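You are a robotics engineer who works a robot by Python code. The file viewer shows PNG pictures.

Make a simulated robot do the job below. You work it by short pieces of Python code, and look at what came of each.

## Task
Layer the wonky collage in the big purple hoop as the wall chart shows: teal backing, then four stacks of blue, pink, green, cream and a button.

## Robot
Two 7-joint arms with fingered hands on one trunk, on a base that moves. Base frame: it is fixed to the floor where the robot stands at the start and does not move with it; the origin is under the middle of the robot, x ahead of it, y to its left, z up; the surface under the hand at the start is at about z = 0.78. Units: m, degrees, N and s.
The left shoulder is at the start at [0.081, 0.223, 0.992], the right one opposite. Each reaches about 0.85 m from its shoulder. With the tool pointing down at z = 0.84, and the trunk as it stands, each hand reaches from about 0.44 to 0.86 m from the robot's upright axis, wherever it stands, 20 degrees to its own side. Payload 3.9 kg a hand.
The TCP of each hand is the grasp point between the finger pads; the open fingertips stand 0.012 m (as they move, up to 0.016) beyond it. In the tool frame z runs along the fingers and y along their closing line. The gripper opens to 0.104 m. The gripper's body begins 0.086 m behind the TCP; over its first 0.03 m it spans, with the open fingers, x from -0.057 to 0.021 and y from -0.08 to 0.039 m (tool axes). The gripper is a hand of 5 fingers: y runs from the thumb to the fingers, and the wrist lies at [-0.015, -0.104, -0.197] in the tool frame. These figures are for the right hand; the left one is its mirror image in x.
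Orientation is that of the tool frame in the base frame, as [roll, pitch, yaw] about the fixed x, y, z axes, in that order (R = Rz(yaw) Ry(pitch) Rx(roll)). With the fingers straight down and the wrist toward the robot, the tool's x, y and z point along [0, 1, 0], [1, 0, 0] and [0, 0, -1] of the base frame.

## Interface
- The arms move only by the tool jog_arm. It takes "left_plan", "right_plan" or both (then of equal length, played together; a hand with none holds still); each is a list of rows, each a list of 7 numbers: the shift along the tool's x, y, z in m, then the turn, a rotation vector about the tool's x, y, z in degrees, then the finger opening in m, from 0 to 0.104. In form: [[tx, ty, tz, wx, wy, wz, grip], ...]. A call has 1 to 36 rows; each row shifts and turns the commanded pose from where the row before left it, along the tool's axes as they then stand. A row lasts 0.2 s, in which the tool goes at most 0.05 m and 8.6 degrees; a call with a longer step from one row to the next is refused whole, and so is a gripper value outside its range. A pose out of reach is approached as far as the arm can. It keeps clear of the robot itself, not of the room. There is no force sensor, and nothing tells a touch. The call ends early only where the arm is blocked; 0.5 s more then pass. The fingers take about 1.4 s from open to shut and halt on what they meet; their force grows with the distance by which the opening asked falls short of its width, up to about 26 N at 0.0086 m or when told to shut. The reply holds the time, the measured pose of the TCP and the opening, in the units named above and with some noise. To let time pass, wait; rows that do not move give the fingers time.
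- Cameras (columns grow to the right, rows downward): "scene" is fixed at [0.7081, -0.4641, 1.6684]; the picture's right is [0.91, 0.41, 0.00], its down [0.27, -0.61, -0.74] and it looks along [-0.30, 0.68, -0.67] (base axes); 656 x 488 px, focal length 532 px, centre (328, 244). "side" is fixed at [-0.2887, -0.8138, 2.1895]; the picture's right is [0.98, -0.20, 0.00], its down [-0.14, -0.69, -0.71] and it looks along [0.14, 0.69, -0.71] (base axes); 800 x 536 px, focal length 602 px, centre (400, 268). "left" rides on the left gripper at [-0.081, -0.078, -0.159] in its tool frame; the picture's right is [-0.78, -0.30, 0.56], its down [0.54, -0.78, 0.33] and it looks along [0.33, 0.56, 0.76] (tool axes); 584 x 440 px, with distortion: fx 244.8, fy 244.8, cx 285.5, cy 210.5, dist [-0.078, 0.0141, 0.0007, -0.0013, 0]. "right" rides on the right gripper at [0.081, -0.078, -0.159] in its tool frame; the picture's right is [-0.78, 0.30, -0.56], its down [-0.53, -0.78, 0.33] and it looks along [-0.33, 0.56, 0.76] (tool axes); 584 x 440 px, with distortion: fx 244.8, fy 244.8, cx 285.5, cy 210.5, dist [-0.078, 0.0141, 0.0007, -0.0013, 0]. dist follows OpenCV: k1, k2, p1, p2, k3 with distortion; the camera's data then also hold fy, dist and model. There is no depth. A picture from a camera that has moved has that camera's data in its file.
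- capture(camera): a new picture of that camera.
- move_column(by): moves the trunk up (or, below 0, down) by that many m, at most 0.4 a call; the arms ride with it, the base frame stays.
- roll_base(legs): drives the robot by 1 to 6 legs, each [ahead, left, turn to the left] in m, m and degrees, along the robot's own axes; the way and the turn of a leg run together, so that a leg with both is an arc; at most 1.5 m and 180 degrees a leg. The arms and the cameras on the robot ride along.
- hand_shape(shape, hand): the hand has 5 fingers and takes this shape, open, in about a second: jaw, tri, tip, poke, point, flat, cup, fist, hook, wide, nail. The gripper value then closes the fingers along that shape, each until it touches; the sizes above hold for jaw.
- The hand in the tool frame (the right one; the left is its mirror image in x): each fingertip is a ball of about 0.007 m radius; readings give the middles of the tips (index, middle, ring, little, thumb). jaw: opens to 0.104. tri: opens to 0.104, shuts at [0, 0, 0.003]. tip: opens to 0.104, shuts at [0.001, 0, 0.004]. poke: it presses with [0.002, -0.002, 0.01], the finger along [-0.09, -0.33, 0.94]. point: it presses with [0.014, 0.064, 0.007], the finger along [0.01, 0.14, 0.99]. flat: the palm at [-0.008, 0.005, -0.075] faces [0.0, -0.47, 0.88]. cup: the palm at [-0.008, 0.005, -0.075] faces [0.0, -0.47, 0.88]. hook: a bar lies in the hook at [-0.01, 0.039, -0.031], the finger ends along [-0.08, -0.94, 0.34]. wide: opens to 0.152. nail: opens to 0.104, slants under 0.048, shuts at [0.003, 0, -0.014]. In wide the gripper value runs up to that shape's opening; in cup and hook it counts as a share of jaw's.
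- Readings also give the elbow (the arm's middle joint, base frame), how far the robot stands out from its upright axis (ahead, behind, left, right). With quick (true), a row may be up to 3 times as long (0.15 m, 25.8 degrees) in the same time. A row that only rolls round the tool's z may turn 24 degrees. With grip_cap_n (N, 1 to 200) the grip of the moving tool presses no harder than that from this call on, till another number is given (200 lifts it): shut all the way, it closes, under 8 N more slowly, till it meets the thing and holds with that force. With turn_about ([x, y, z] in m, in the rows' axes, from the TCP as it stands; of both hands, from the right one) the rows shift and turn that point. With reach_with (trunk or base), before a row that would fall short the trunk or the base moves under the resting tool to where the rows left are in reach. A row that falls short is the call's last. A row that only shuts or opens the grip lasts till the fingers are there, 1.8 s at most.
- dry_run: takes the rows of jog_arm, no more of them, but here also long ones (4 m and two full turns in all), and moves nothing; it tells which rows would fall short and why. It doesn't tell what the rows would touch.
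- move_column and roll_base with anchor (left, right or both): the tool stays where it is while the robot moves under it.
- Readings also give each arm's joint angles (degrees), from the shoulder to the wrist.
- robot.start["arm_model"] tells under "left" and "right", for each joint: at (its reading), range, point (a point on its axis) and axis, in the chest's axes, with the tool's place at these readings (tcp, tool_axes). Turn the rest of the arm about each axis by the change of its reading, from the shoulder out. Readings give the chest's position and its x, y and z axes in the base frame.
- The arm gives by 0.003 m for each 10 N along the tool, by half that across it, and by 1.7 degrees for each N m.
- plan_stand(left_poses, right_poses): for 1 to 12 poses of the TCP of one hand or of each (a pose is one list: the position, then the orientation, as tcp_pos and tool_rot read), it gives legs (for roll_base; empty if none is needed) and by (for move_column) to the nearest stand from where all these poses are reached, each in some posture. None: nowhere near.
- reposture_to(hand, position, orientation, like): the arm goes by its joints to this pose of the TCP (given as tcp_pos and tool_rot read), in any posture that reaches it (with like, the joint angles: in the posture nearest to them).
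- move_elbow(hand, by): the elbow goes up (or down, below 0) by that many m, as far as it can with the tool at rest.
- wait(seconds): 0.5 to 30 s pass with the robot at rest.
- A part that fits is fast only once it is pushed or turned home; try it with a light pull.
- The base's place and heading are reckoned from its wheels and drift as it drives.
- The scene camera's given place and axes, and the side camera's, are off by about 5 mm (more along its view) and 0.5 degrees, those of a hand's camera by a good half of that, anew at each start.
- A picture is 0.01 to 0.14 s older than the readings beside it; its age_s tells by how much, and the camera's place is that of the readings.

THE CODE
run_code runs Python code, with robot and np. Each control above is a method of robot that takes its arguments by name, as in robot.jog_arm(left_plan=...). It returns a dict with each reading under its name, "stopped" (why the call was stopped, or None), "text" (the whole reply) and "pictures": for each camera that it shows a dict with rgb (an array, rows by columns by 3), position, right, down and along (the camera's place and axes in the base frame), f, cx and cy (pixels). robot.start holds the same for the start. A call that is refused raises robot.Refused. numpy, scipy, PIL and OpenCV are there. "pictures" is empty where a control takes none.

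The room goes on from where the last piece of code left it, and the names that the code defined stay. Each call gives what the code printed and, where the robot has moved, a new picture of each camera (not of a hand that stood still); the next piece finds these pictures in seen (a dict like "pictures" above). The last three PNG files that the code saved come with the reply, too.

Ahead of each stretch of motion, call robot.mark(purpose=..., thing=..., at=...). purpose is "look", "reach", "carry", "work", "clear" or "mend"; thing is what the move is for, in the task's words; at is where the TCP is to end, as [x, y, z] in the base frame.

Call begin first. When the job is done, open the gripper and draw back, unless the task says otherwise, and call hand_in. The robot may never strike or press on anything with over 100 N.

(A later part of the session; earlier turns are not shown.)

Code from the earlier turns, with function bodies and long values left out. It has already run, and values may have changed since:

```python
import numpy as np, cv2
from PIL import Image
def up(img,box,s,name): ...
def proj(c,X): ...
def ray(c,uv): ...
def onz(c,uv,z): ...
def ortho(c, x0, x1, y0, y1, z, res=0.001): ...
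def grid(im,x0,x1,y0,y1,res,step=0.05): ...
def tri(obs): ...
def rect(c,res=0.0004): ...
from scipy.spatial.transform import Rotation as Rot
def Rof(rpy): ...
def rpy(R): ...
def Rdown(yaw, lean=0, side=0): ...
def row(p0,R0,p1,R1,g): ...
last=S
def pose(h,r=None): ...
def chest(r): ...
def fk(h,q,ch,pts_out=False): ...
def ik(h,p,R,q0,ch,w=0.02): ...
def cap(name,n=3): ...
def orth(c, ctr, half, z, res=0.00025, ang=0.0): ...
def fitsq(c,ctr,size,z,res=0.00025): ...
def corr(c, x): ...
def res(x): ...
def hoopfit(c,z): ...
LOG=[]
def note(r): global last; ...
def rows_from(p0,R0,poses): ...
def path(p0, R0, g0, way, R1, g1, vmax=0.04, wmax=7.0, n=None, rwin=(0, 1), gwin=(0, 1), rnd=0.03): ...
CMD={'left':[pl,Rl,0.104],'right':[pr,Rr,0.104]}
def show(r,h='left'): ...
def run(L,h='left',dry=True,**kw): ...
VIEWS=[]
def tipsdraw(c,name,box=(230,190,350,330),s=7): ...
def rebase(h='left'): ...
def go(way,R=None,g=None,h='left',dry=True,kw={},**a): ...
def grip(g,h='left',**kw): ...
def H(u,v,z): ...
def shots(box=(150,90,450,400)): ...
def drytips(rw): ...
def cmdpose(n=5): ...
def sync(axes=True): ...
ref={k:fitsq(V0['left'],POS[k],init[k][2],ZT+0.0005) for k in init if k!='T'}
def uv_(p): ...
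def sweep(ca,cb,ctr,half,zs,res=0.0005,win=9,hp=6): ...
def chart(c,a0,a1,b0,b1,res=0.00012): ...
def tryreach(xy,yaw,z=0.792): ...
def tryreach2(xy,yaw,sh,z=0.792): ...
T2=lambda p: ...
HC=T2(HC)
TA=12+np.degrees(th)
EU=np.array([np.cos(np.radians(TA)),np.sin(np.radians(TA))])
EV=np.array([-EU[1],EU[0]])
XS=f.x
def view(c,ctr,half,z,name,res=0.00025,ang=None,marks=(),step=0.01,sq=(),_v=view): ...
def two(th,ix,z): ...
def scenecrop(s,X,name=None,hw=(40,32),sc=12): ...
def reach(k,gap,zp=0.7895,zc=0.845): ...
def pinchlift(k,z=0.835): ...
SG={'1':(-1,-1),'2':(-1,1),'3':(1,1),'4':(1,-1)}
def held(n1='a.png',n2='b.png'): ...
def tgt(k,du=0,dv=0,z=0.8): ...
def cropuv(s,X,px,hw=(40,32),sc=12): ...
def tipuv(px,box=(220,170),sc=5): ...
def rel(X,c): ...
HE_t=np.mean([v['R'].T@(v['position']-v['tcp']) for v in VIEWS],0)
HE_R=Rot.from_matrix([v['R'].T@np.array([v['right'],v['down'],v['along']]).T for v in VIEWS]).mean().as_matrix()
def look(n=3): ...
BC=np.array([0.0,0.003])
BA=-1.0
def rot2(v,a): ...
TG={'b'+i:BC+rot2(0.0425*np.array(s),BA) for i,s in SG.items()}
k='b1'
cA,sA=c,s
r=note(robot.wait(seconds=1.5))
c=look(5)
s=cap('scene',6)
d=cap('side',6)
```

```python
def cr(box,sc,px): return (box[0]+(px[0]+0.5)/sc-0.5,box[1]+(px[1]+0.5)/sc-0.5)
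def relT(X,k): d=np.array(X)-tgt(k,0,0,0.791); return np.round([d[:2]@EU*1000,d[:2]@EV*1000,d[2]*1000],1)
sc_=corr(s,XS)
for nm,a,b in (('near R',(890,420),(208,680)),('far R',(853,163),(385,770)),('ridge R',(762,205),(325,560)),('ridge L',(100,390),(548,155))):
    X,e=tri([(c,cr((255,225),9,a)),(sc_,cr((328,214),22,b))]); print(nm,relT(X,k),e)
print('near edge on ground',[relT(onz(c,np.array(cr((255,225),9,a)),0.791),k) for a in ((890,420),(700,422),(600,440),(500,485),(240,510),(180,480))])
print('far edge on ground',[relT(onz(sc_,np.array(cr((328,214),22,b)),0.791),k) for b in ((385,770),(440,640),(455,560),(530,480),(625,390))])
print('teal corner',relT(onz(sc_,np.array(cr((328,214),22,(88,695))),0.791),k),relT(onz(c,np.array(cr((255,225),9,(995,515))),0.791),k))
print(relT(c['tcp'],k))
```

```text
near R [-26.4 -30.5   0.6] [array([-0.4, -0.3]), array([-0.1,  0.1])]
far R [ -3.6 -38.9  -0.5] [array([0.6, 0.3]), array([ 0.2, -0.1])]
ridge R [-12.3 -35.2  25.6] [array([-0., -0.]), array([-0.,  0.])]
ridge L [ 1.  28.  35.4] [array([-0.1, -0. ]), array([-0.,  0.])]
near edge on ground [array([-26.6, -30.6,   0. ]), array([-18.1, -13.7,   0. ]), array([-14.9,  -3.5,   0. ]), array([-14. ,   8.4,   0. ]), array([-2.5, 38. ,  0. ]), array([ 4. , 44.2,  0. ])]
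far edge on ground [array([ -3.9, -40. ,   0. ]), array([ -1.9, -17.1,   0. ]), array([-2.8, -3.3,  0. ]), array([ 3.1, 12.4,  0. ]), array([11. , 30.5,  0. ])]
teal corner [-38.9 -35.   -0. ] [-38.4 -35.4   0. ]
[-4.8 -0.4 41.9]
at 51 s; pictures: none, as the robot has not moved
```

```python
def tw(k,th,ix,z):
    o=np.array(TG[k])*1000; return two(o+np.array(th),o+np.array(ix),z)
def chain(poses,ns):
    L=[]; p0,R0,g0=CMD['left']
    for (p,R,g),n in zip(poses,ns):
        rv=Rot.from_matrix(R0.T@R).as_rotvec()
        for i in range(1,n+1):
            t=i/n; L.append((p0+(np.array(p)-p0)*t,R0@Rot.from_rotvec(rv*t).as_matrix(),g0+(g-g0)*t))
        p0,R0,g0=np.array(p),R,g
    return L
sync()
robot.mark(purpose='mend',thing='blue patch',at=[float(v) for v in tw(k,(-30,-7),(42,-7),0.801)[0]])
r=run(chain([tw(k,(-25,-7),(29,-7),0.8255),tw(k,(-21.5,-7),(32.5,-7),0.814),tw(k,(-11.5,-7),(42.5,-7),0.8015),tw(k,(-11.5,-7),(42.5,-7),0.799)],[2,2,3,1]))
def insp(k,z=0.791,half=0.07,size=None):
    c=look(); s=cap('scene',4)
    view(c,tgt(k),half,z,'a.png',res=half/430,sq=[(*tgt(k)[:2],TA+BA,size or ref[k][3])],marks=[c['tcp']])
    scenecrop(s,tgt(k,0,0,0.8),'b.png',hw=(32,26),sc=15)
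    return c,s
c,s=insp(k)
```

```text
sync: cmd-mine mm [0.3 0.2 0.1] meas-cmd [-0.6  0.5  0.1] rpy [-179.99   -0.    101.42]
t 53.3 stop None tcp [0.37   0.4746 0.801 ] err mm [1.6 1.  2. ] rot [179.9, 0.1, 101.9] gap 0.0363 idx [-0.0003, 0.0259, 0.0044] th [0.0, -0.0282, 0.0031] q [-6.9, 52.5, 64.8, 103.9, 65.0, -93.2, -11.1]
at 53 s; pictures: scene, left, side, a.png, b.png
```

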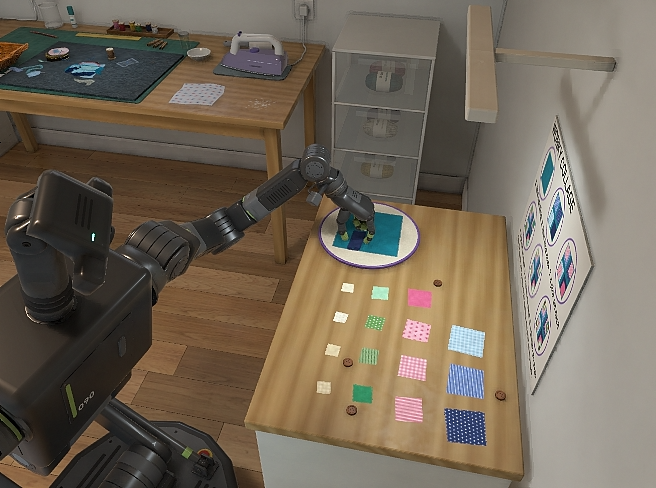

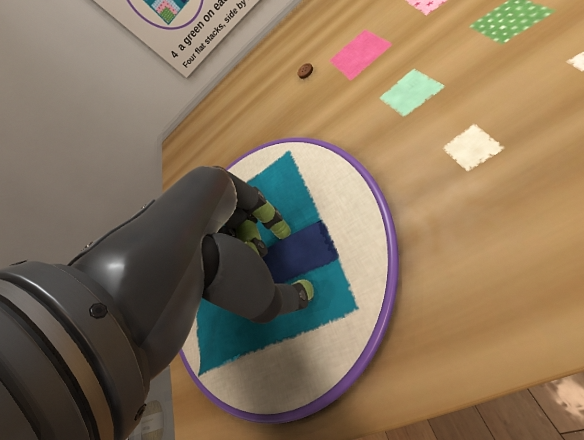

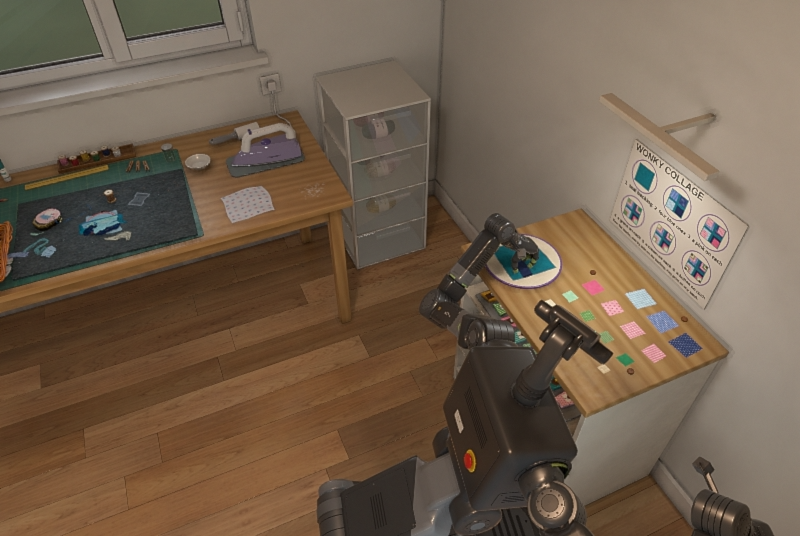

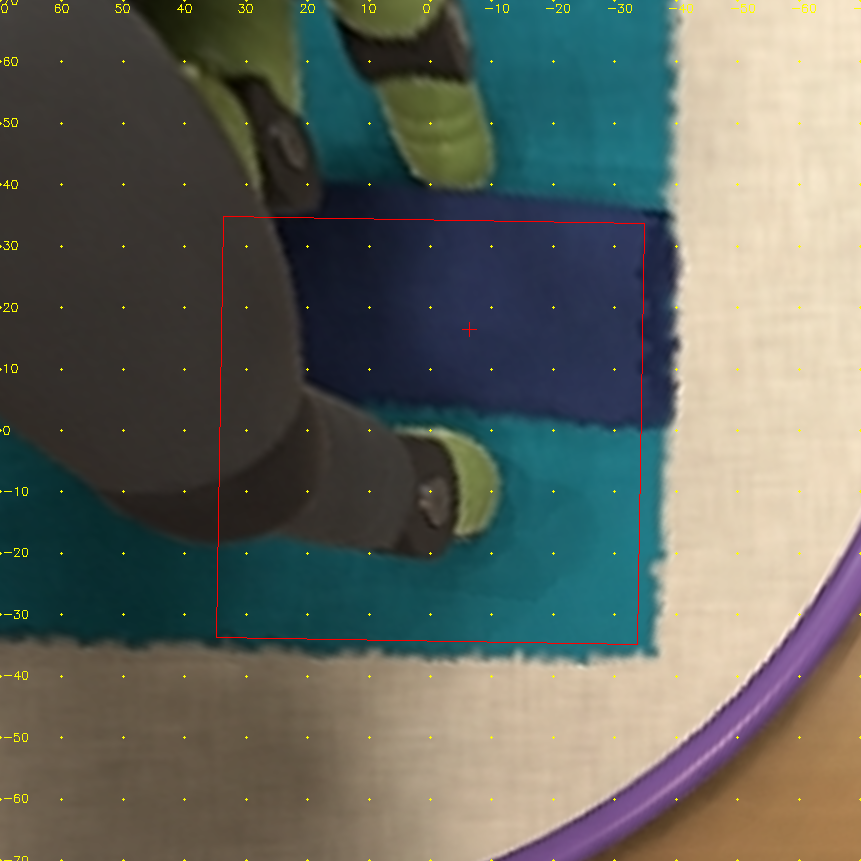

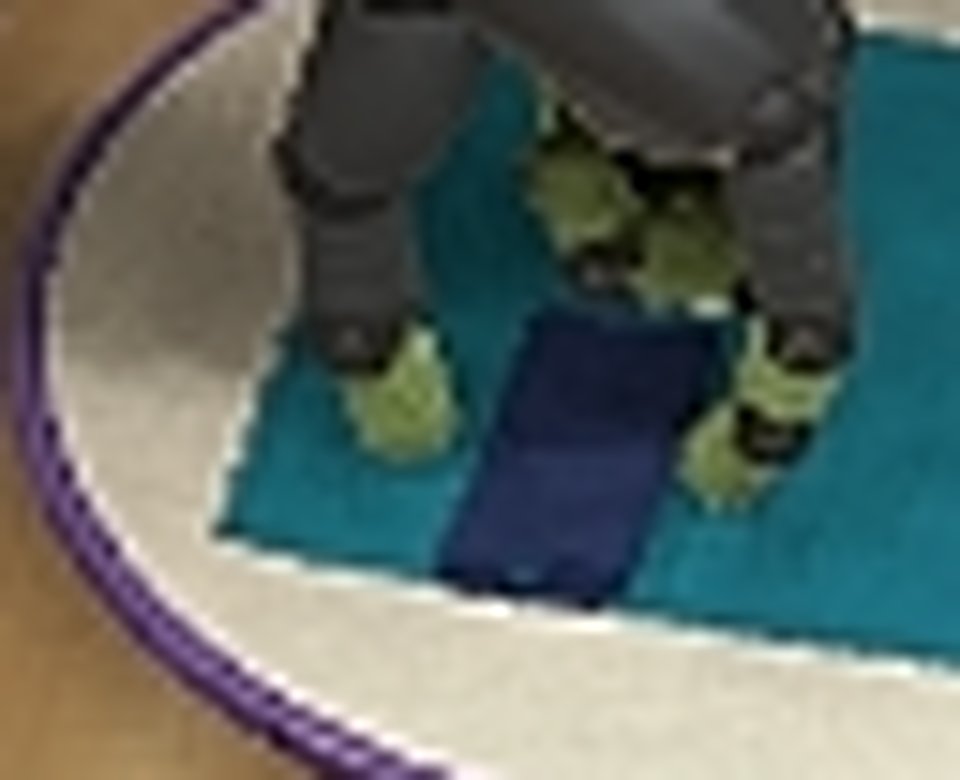

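```python
r=run(chain([tw(k,(-11.5,-7),(42.5,-7),0.812),tw(k,(8,-3),(52,-3),0.814),tw(k,(8,-3),(52,-3),0.8005)],[2,3,3]))
c,s=insp(k); Image.open('a.png').save('c.png')
r=run(chain([tw(k,(-10,-3),(52,-3),0.8005)],[5]))
c,s=insp(k)
```

```text
t 55.5 stop None tcp [0.3819 0.4792 0.8013] err mm [ 0.1 -1.2  0.8] rot [-179.8, 0.0, 101.8] gap 0.0302 idx [-0.0003, 0.0219, 0.0035] th [0.0, -0.022, 0.0035] q [-5.8, 54.4, 62.3, 101.6, 65.0, -91.8, -10.7]
t 57.0 stop None tcp [0.3731 0.4777 0.8015] err mm [ 0.1 -0.9  1. ] rot [179.9, 0.1, 101.8] gap 0.051 idx [0.0009, 0.0302, 0.0044] th [0.0003, -0.036, 0.0033] q [-6.4, 53.3, 64.0, 102.5, 65.0, -92.7, -11.4]
at 57 s; pictures: scene, left, side, c.png, a.png, b.png
```

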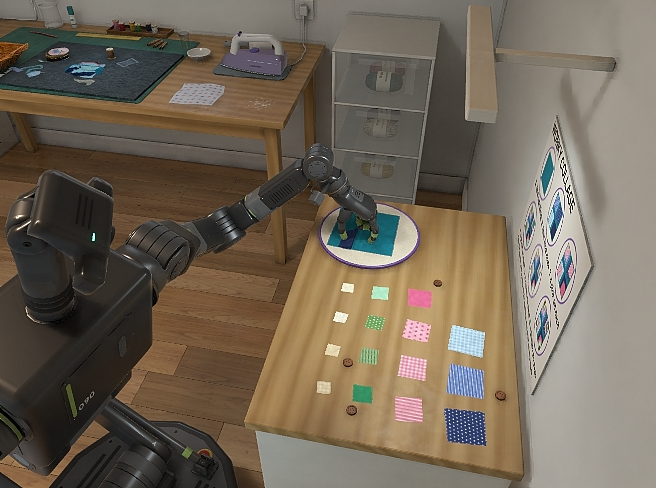

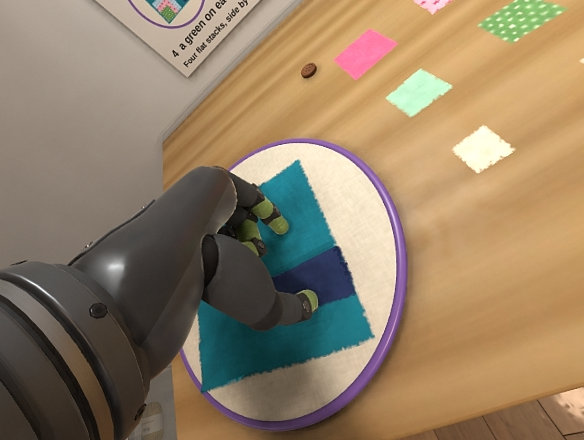

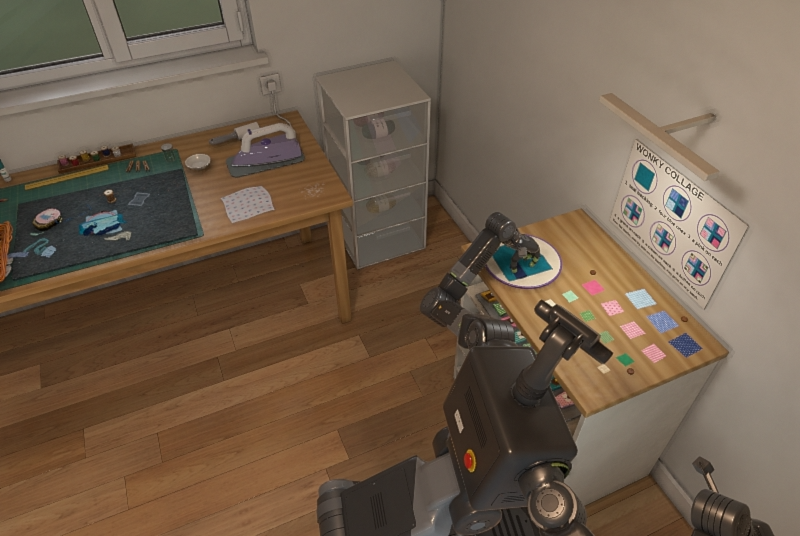

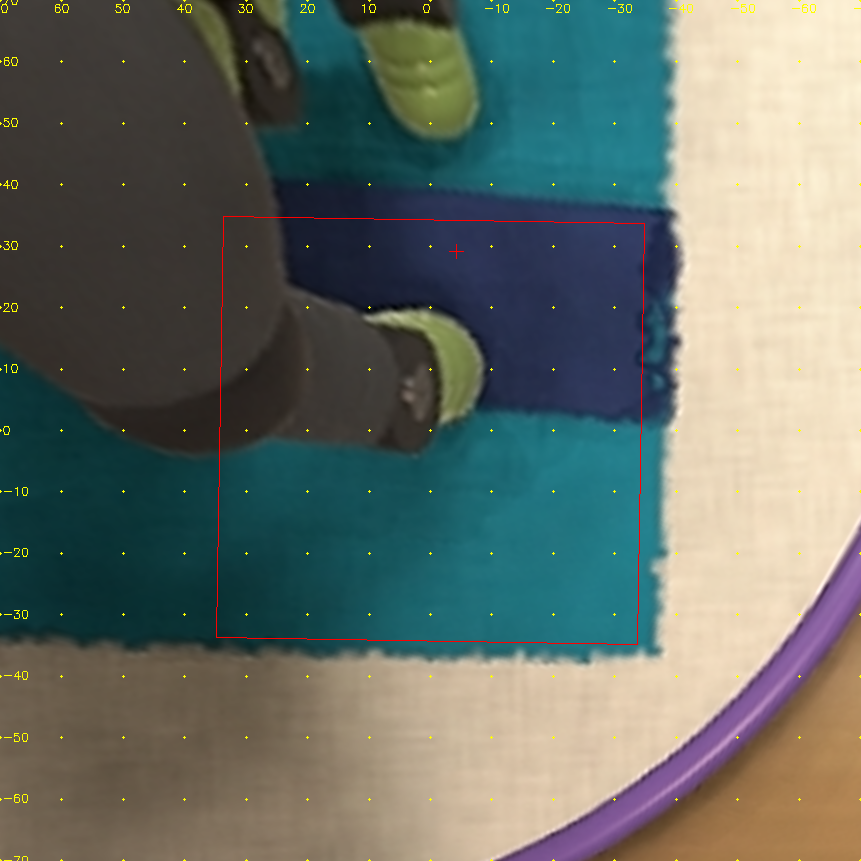

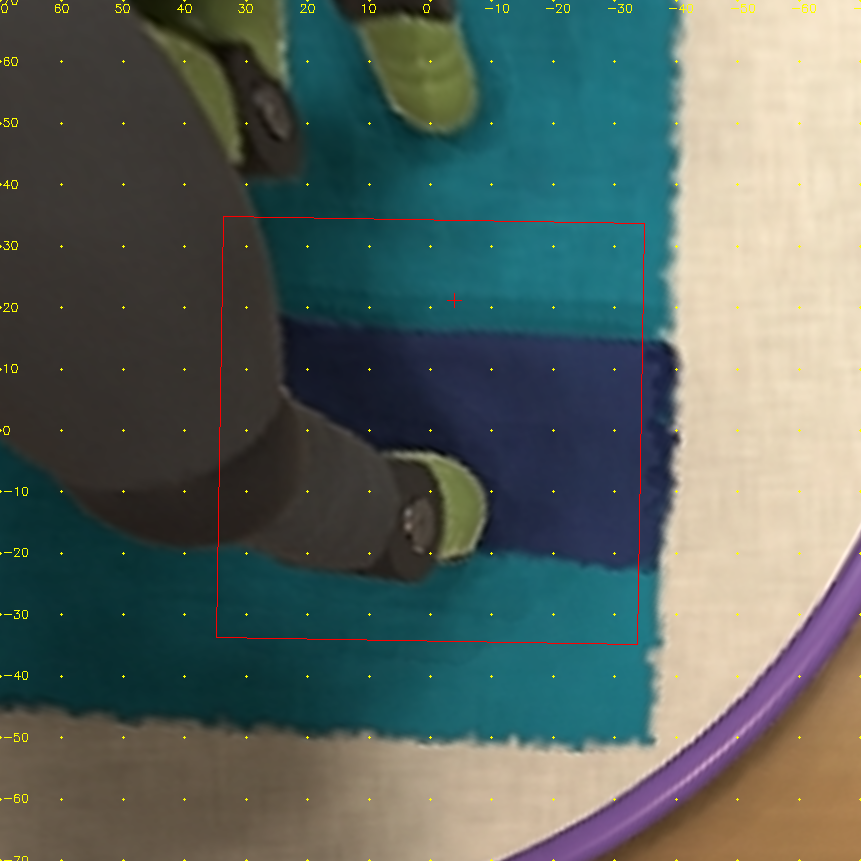

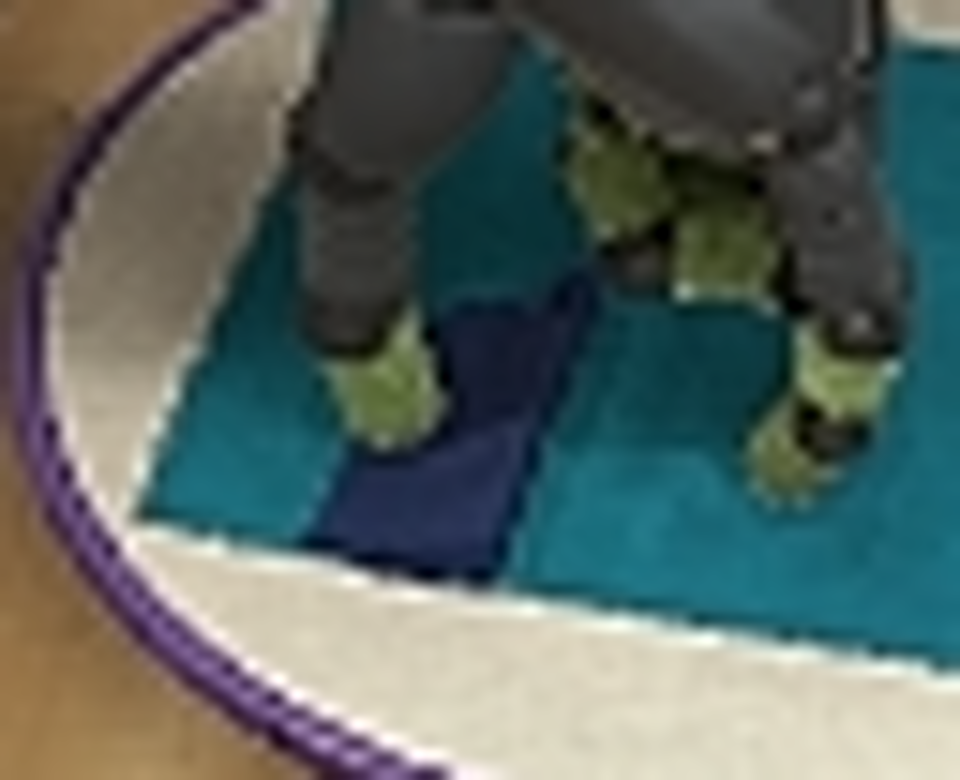

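```python
def two(th,ix,z,lean=0.0):
    th=np.array(th,float)/1000; ix=np.array(ix,float)/1000; m=(th+ix)/2; d=ix-th
    return np.array(H(m[0],m[1],z)),Rdown(90+TA+np.degrees(np.arctan2(d[1],d[0])),lean),float(np.clip(np.linalg.norm(d)-0.0145,0,0.104))
def hoopshots(z=0.7905):
    c=look(); s=cap('scene',4)
    view(c,HC,(0.13,0.13),z,'a.png',res=0.00028,sq=[(*HC,TA,0.161)],marks=[c['tcp']],step=0.02)
    up(s['rgb'],(315,190,430,280),9,'b.png'); return c,s
o=np.array(TG['b1'])*1000; print(o)
c,s=hoopshots()
view(corr(s,XS),HC,(0.13,0.13),0.792,'c.png',res=0.00028,sq=[(*HC,TA,0.161)],step=0.02);
```

```text
[-43.23525432 -38.75179977]
at 57 s; pictures: a.png, b.png, c.png
```

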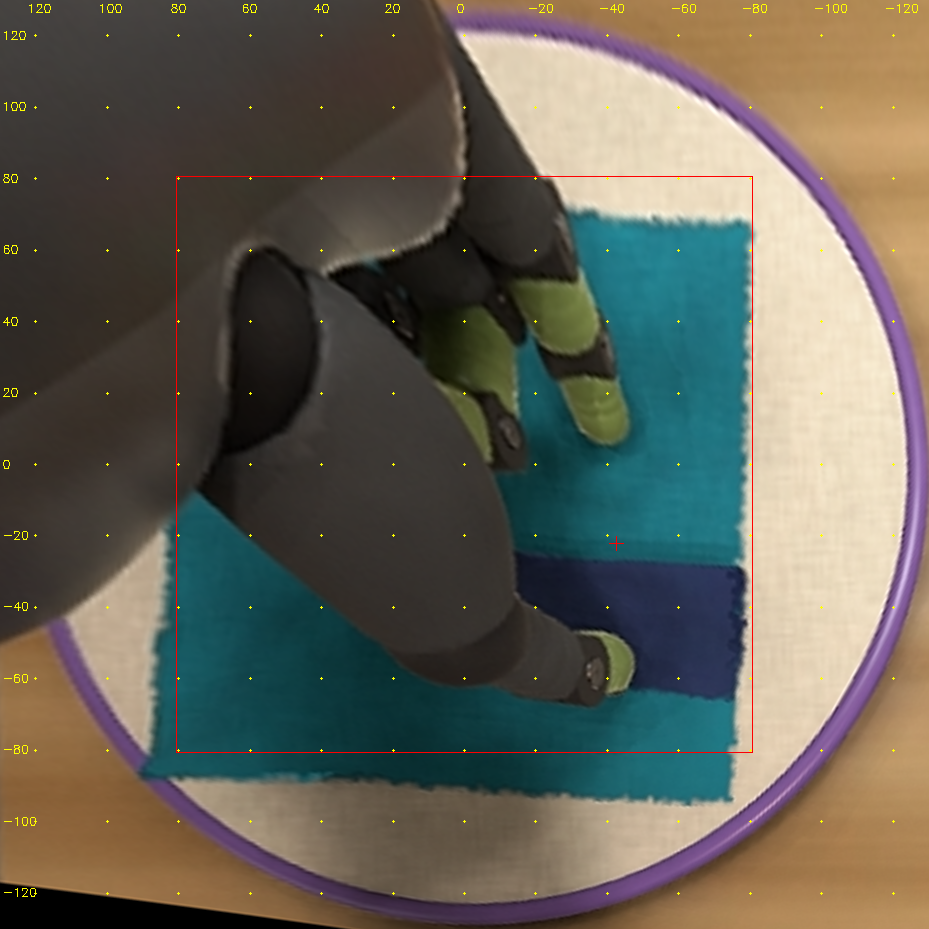

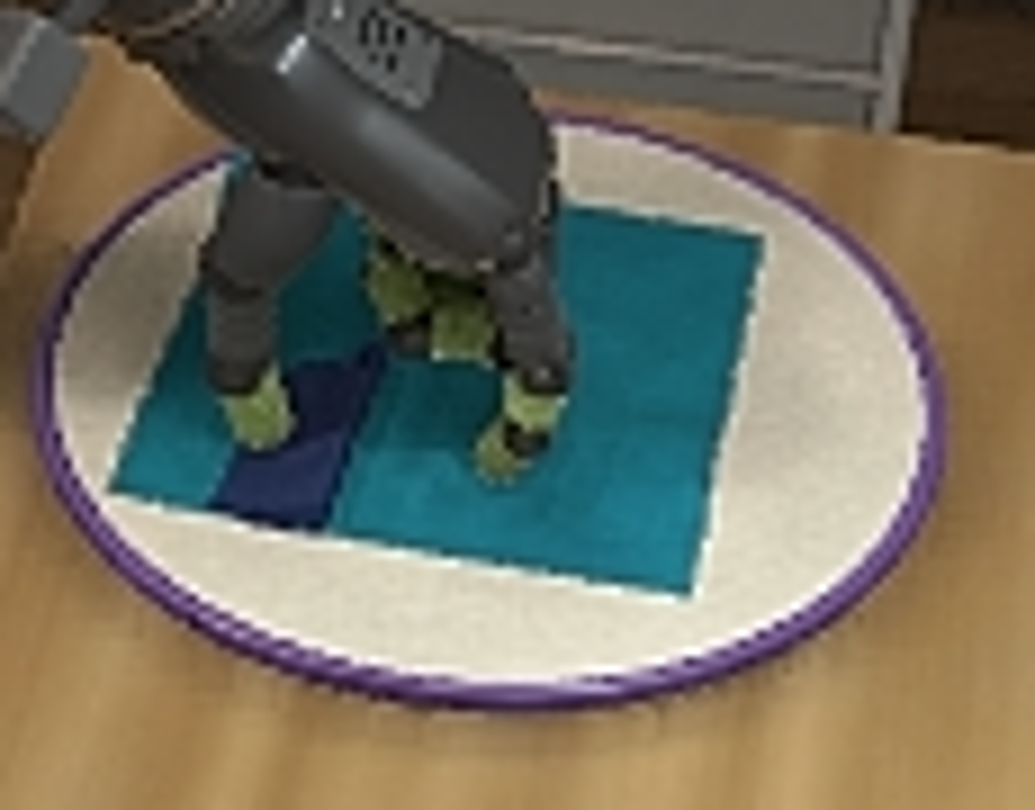

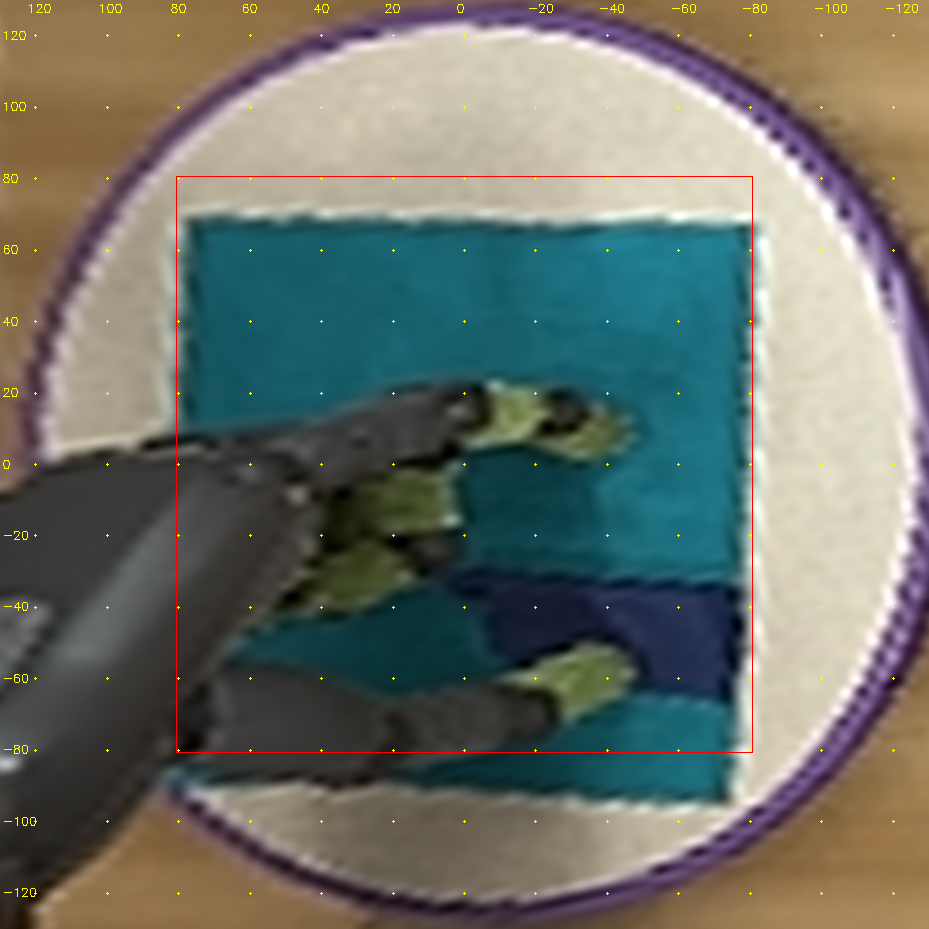

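```python
r=run(chain([two((-54.5,-42),(8.5,-42),0.7985,-0.6),two((-66,-42),(21,-42),0.7985,-0.6)],[2,7]))
c,s=hoopshots()
```

```text
t 59.6 stop None tcp [0.3739 0.4779 0.8005] err mm [ 1.1 -0.4  2. ] rot [-179.7, -0.1, 101.7] gap 0.0754 idx [0.0001, 0.0442, 0.004] th [0.0005, -0.0443, 0.0029] q [-6.4, 53.4, 63.7, 102.5, 65.0, -92.7, -11.3]
at 62 s; pictures: scene, left, side, a.png, b.png
```

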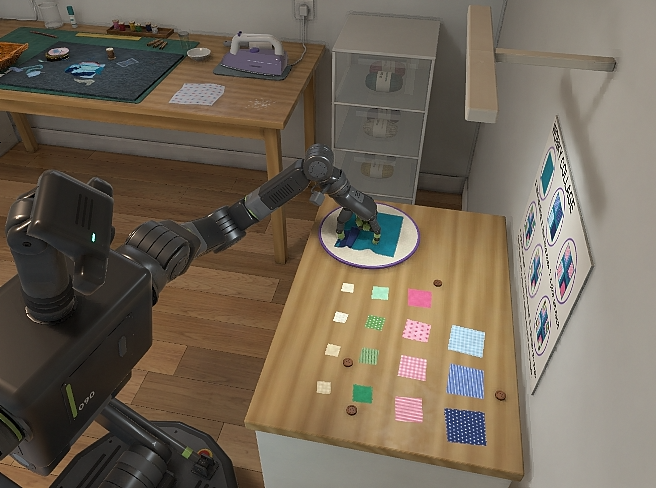

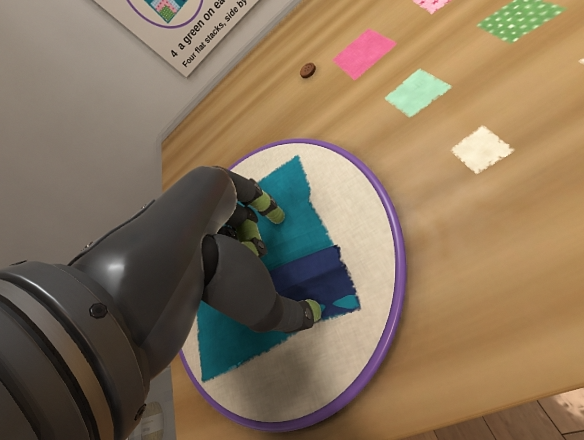

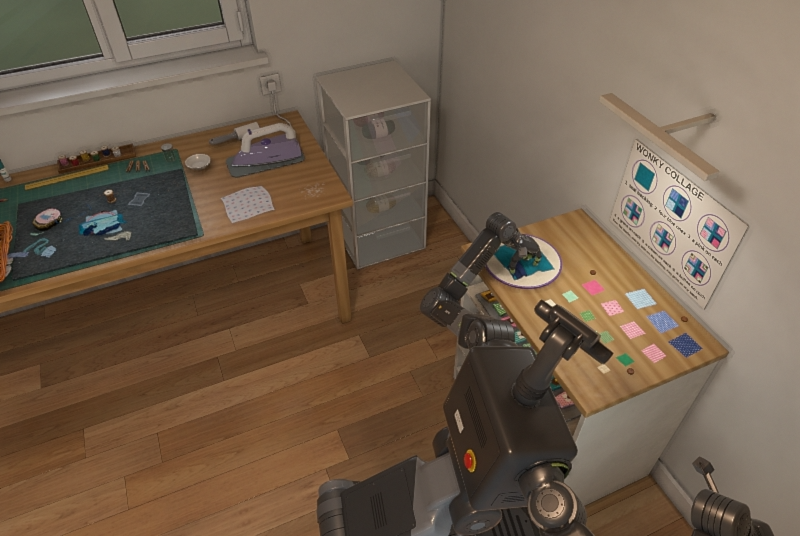

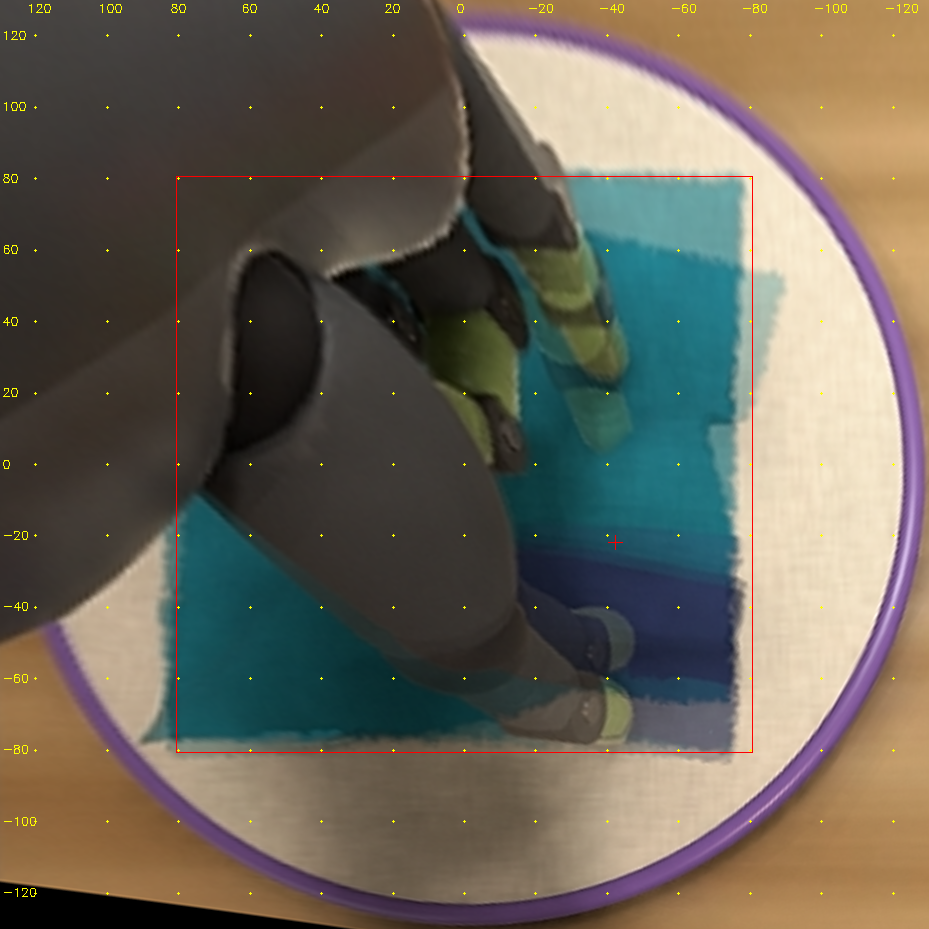

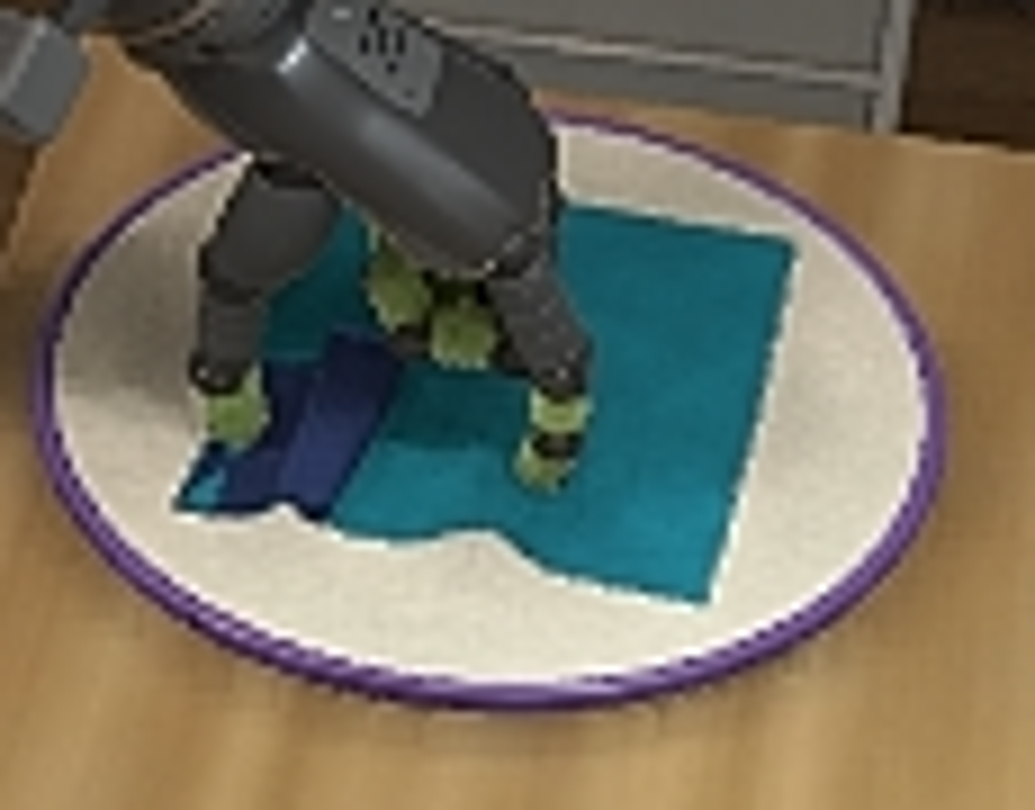

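```python
c,s=hoopshots()
up(c['rgb'],(250,200,400,350),6,'c.png')
d=robot.dry_run(left_plan=[[0,0,0,0,0,0,CMD['left'][2]]]); print(d['text']); print(CMD['left'][2])
print([ (l['time'],l['left_finger_gap']) for l in LOG[-8:]])
```

```text
every row is in reach
left fingertips at the last pose, as now bent (base frame): [[0.414, 0.487, 0.794], [0.367, 0.486, 0.845], [0.361, 0.501, 0.854], [0.358, 0.512, 0.86], [0.331, 0.469, 0.796]]
0.07250000000000001
[(46.6, 0.0), (48.3, 0.0), (50.0, 0.0356), (51.5, 0.0356), (53.3, 0.0363), (55.5, 0.0302), (57.0, 0.051), (59.6, 0.0754)]
at 62 s; pictures: scene, side, a.png, b.png, c.png
```

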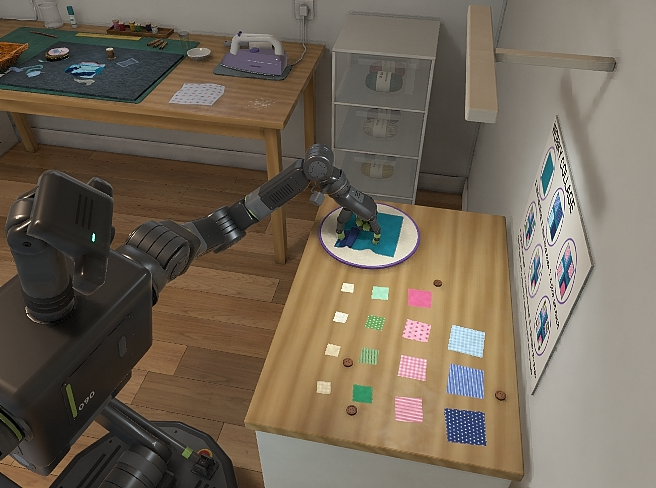

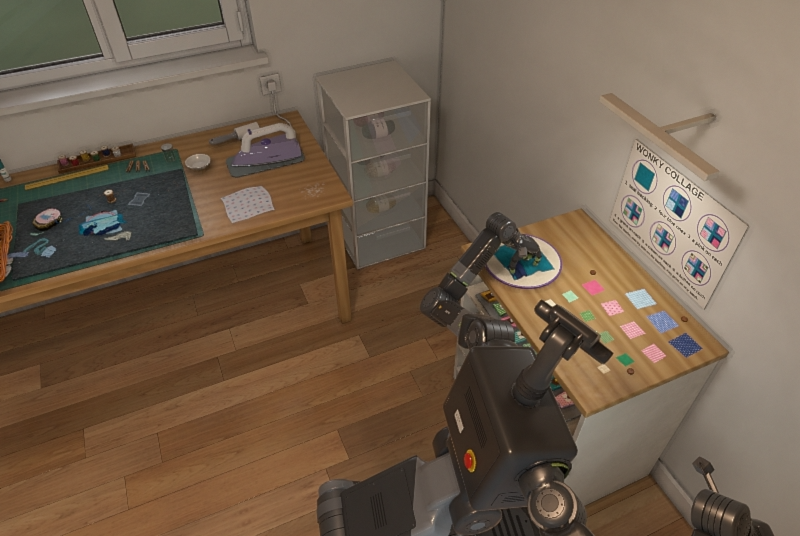

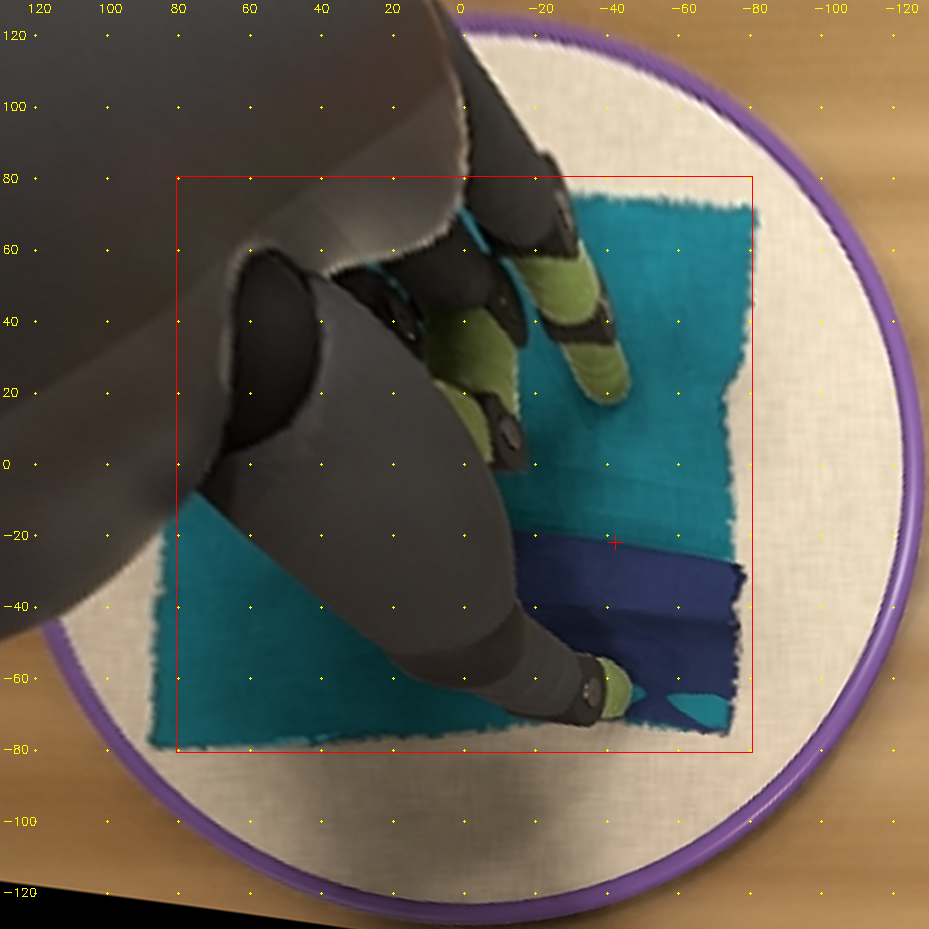

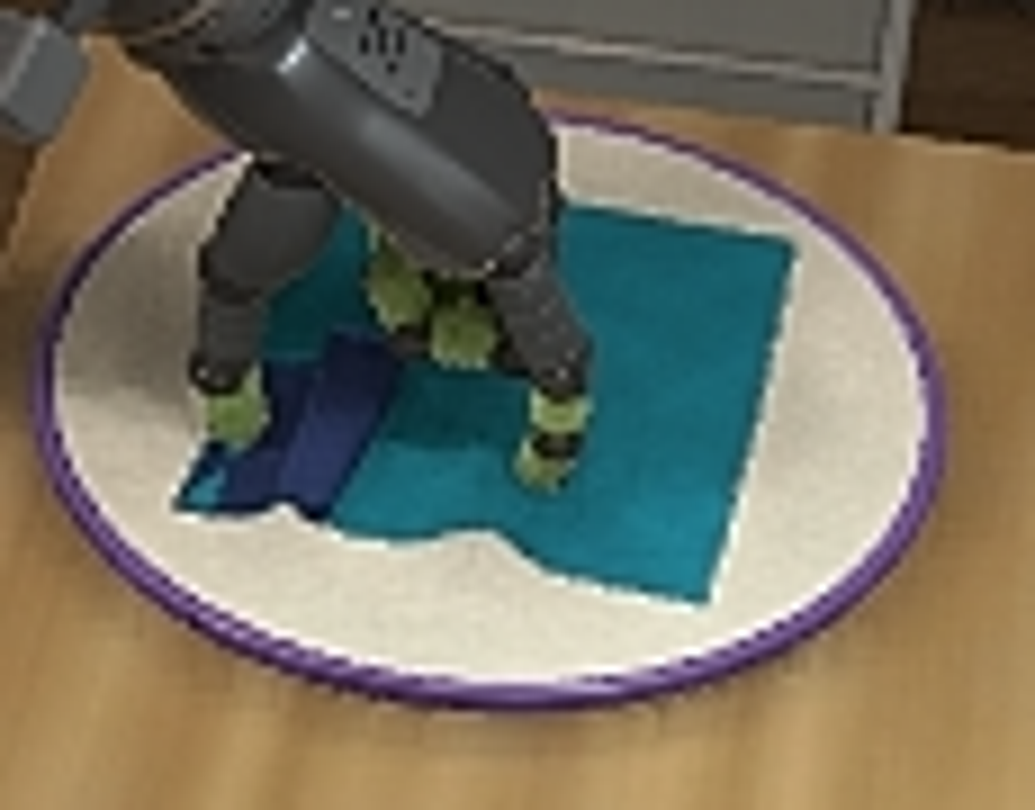

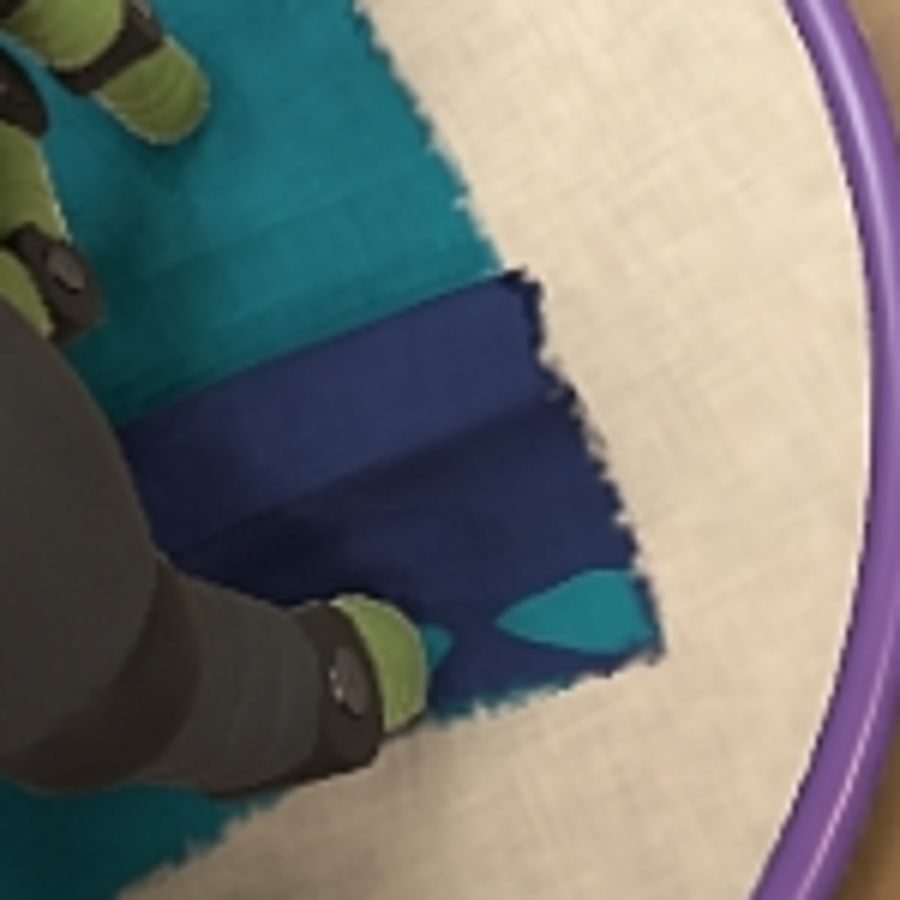

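```python
def bytip(which,uv,zt,gap,yaw=None,lean=0.0):
    # pose that puts a fingertip at hoop place uv (mm); zt is the TCP height a level hand would have
    R=Rdown(90+TA if yaw is None else yaw,lean); y=(gap+0.0145)/2*(1 if which=='ix' else -1)
    t=np.array([0,y,0.0035]); X=np.array(H(uv[0]/1000,uv[1]/1000,zt-0.0035))
    return X-R@t,R,gap
g=0.104
pa=two((-97.5,-42),(21,-42),0.7988,-0.6)
p0=CMD['left'][0]
L=[((p0+pa[0])/2,pa[1],g),(pa[0],pa[1],g),(pa[0],pa[1],g),(pa[0],pa[1],g)]
r=run(L)
c,s=hoopshots()
```

```text
t 62.8 stop None tcp [0.3553 0.4752 0.7973] err mm [-2.1  0.1 -1.5] rot [-179.6, 0.0, 101.9] gap 0.1 idx [0.0003, 0.0607, 0.0008] th [-0.0006, -0.0598, 0.0011] q [-7.7, 51.2, 66.7, 104.4, 65.2, -94.4, -12.4]
at 63 s; pictures: scene, left, side, a.png, b.png
```

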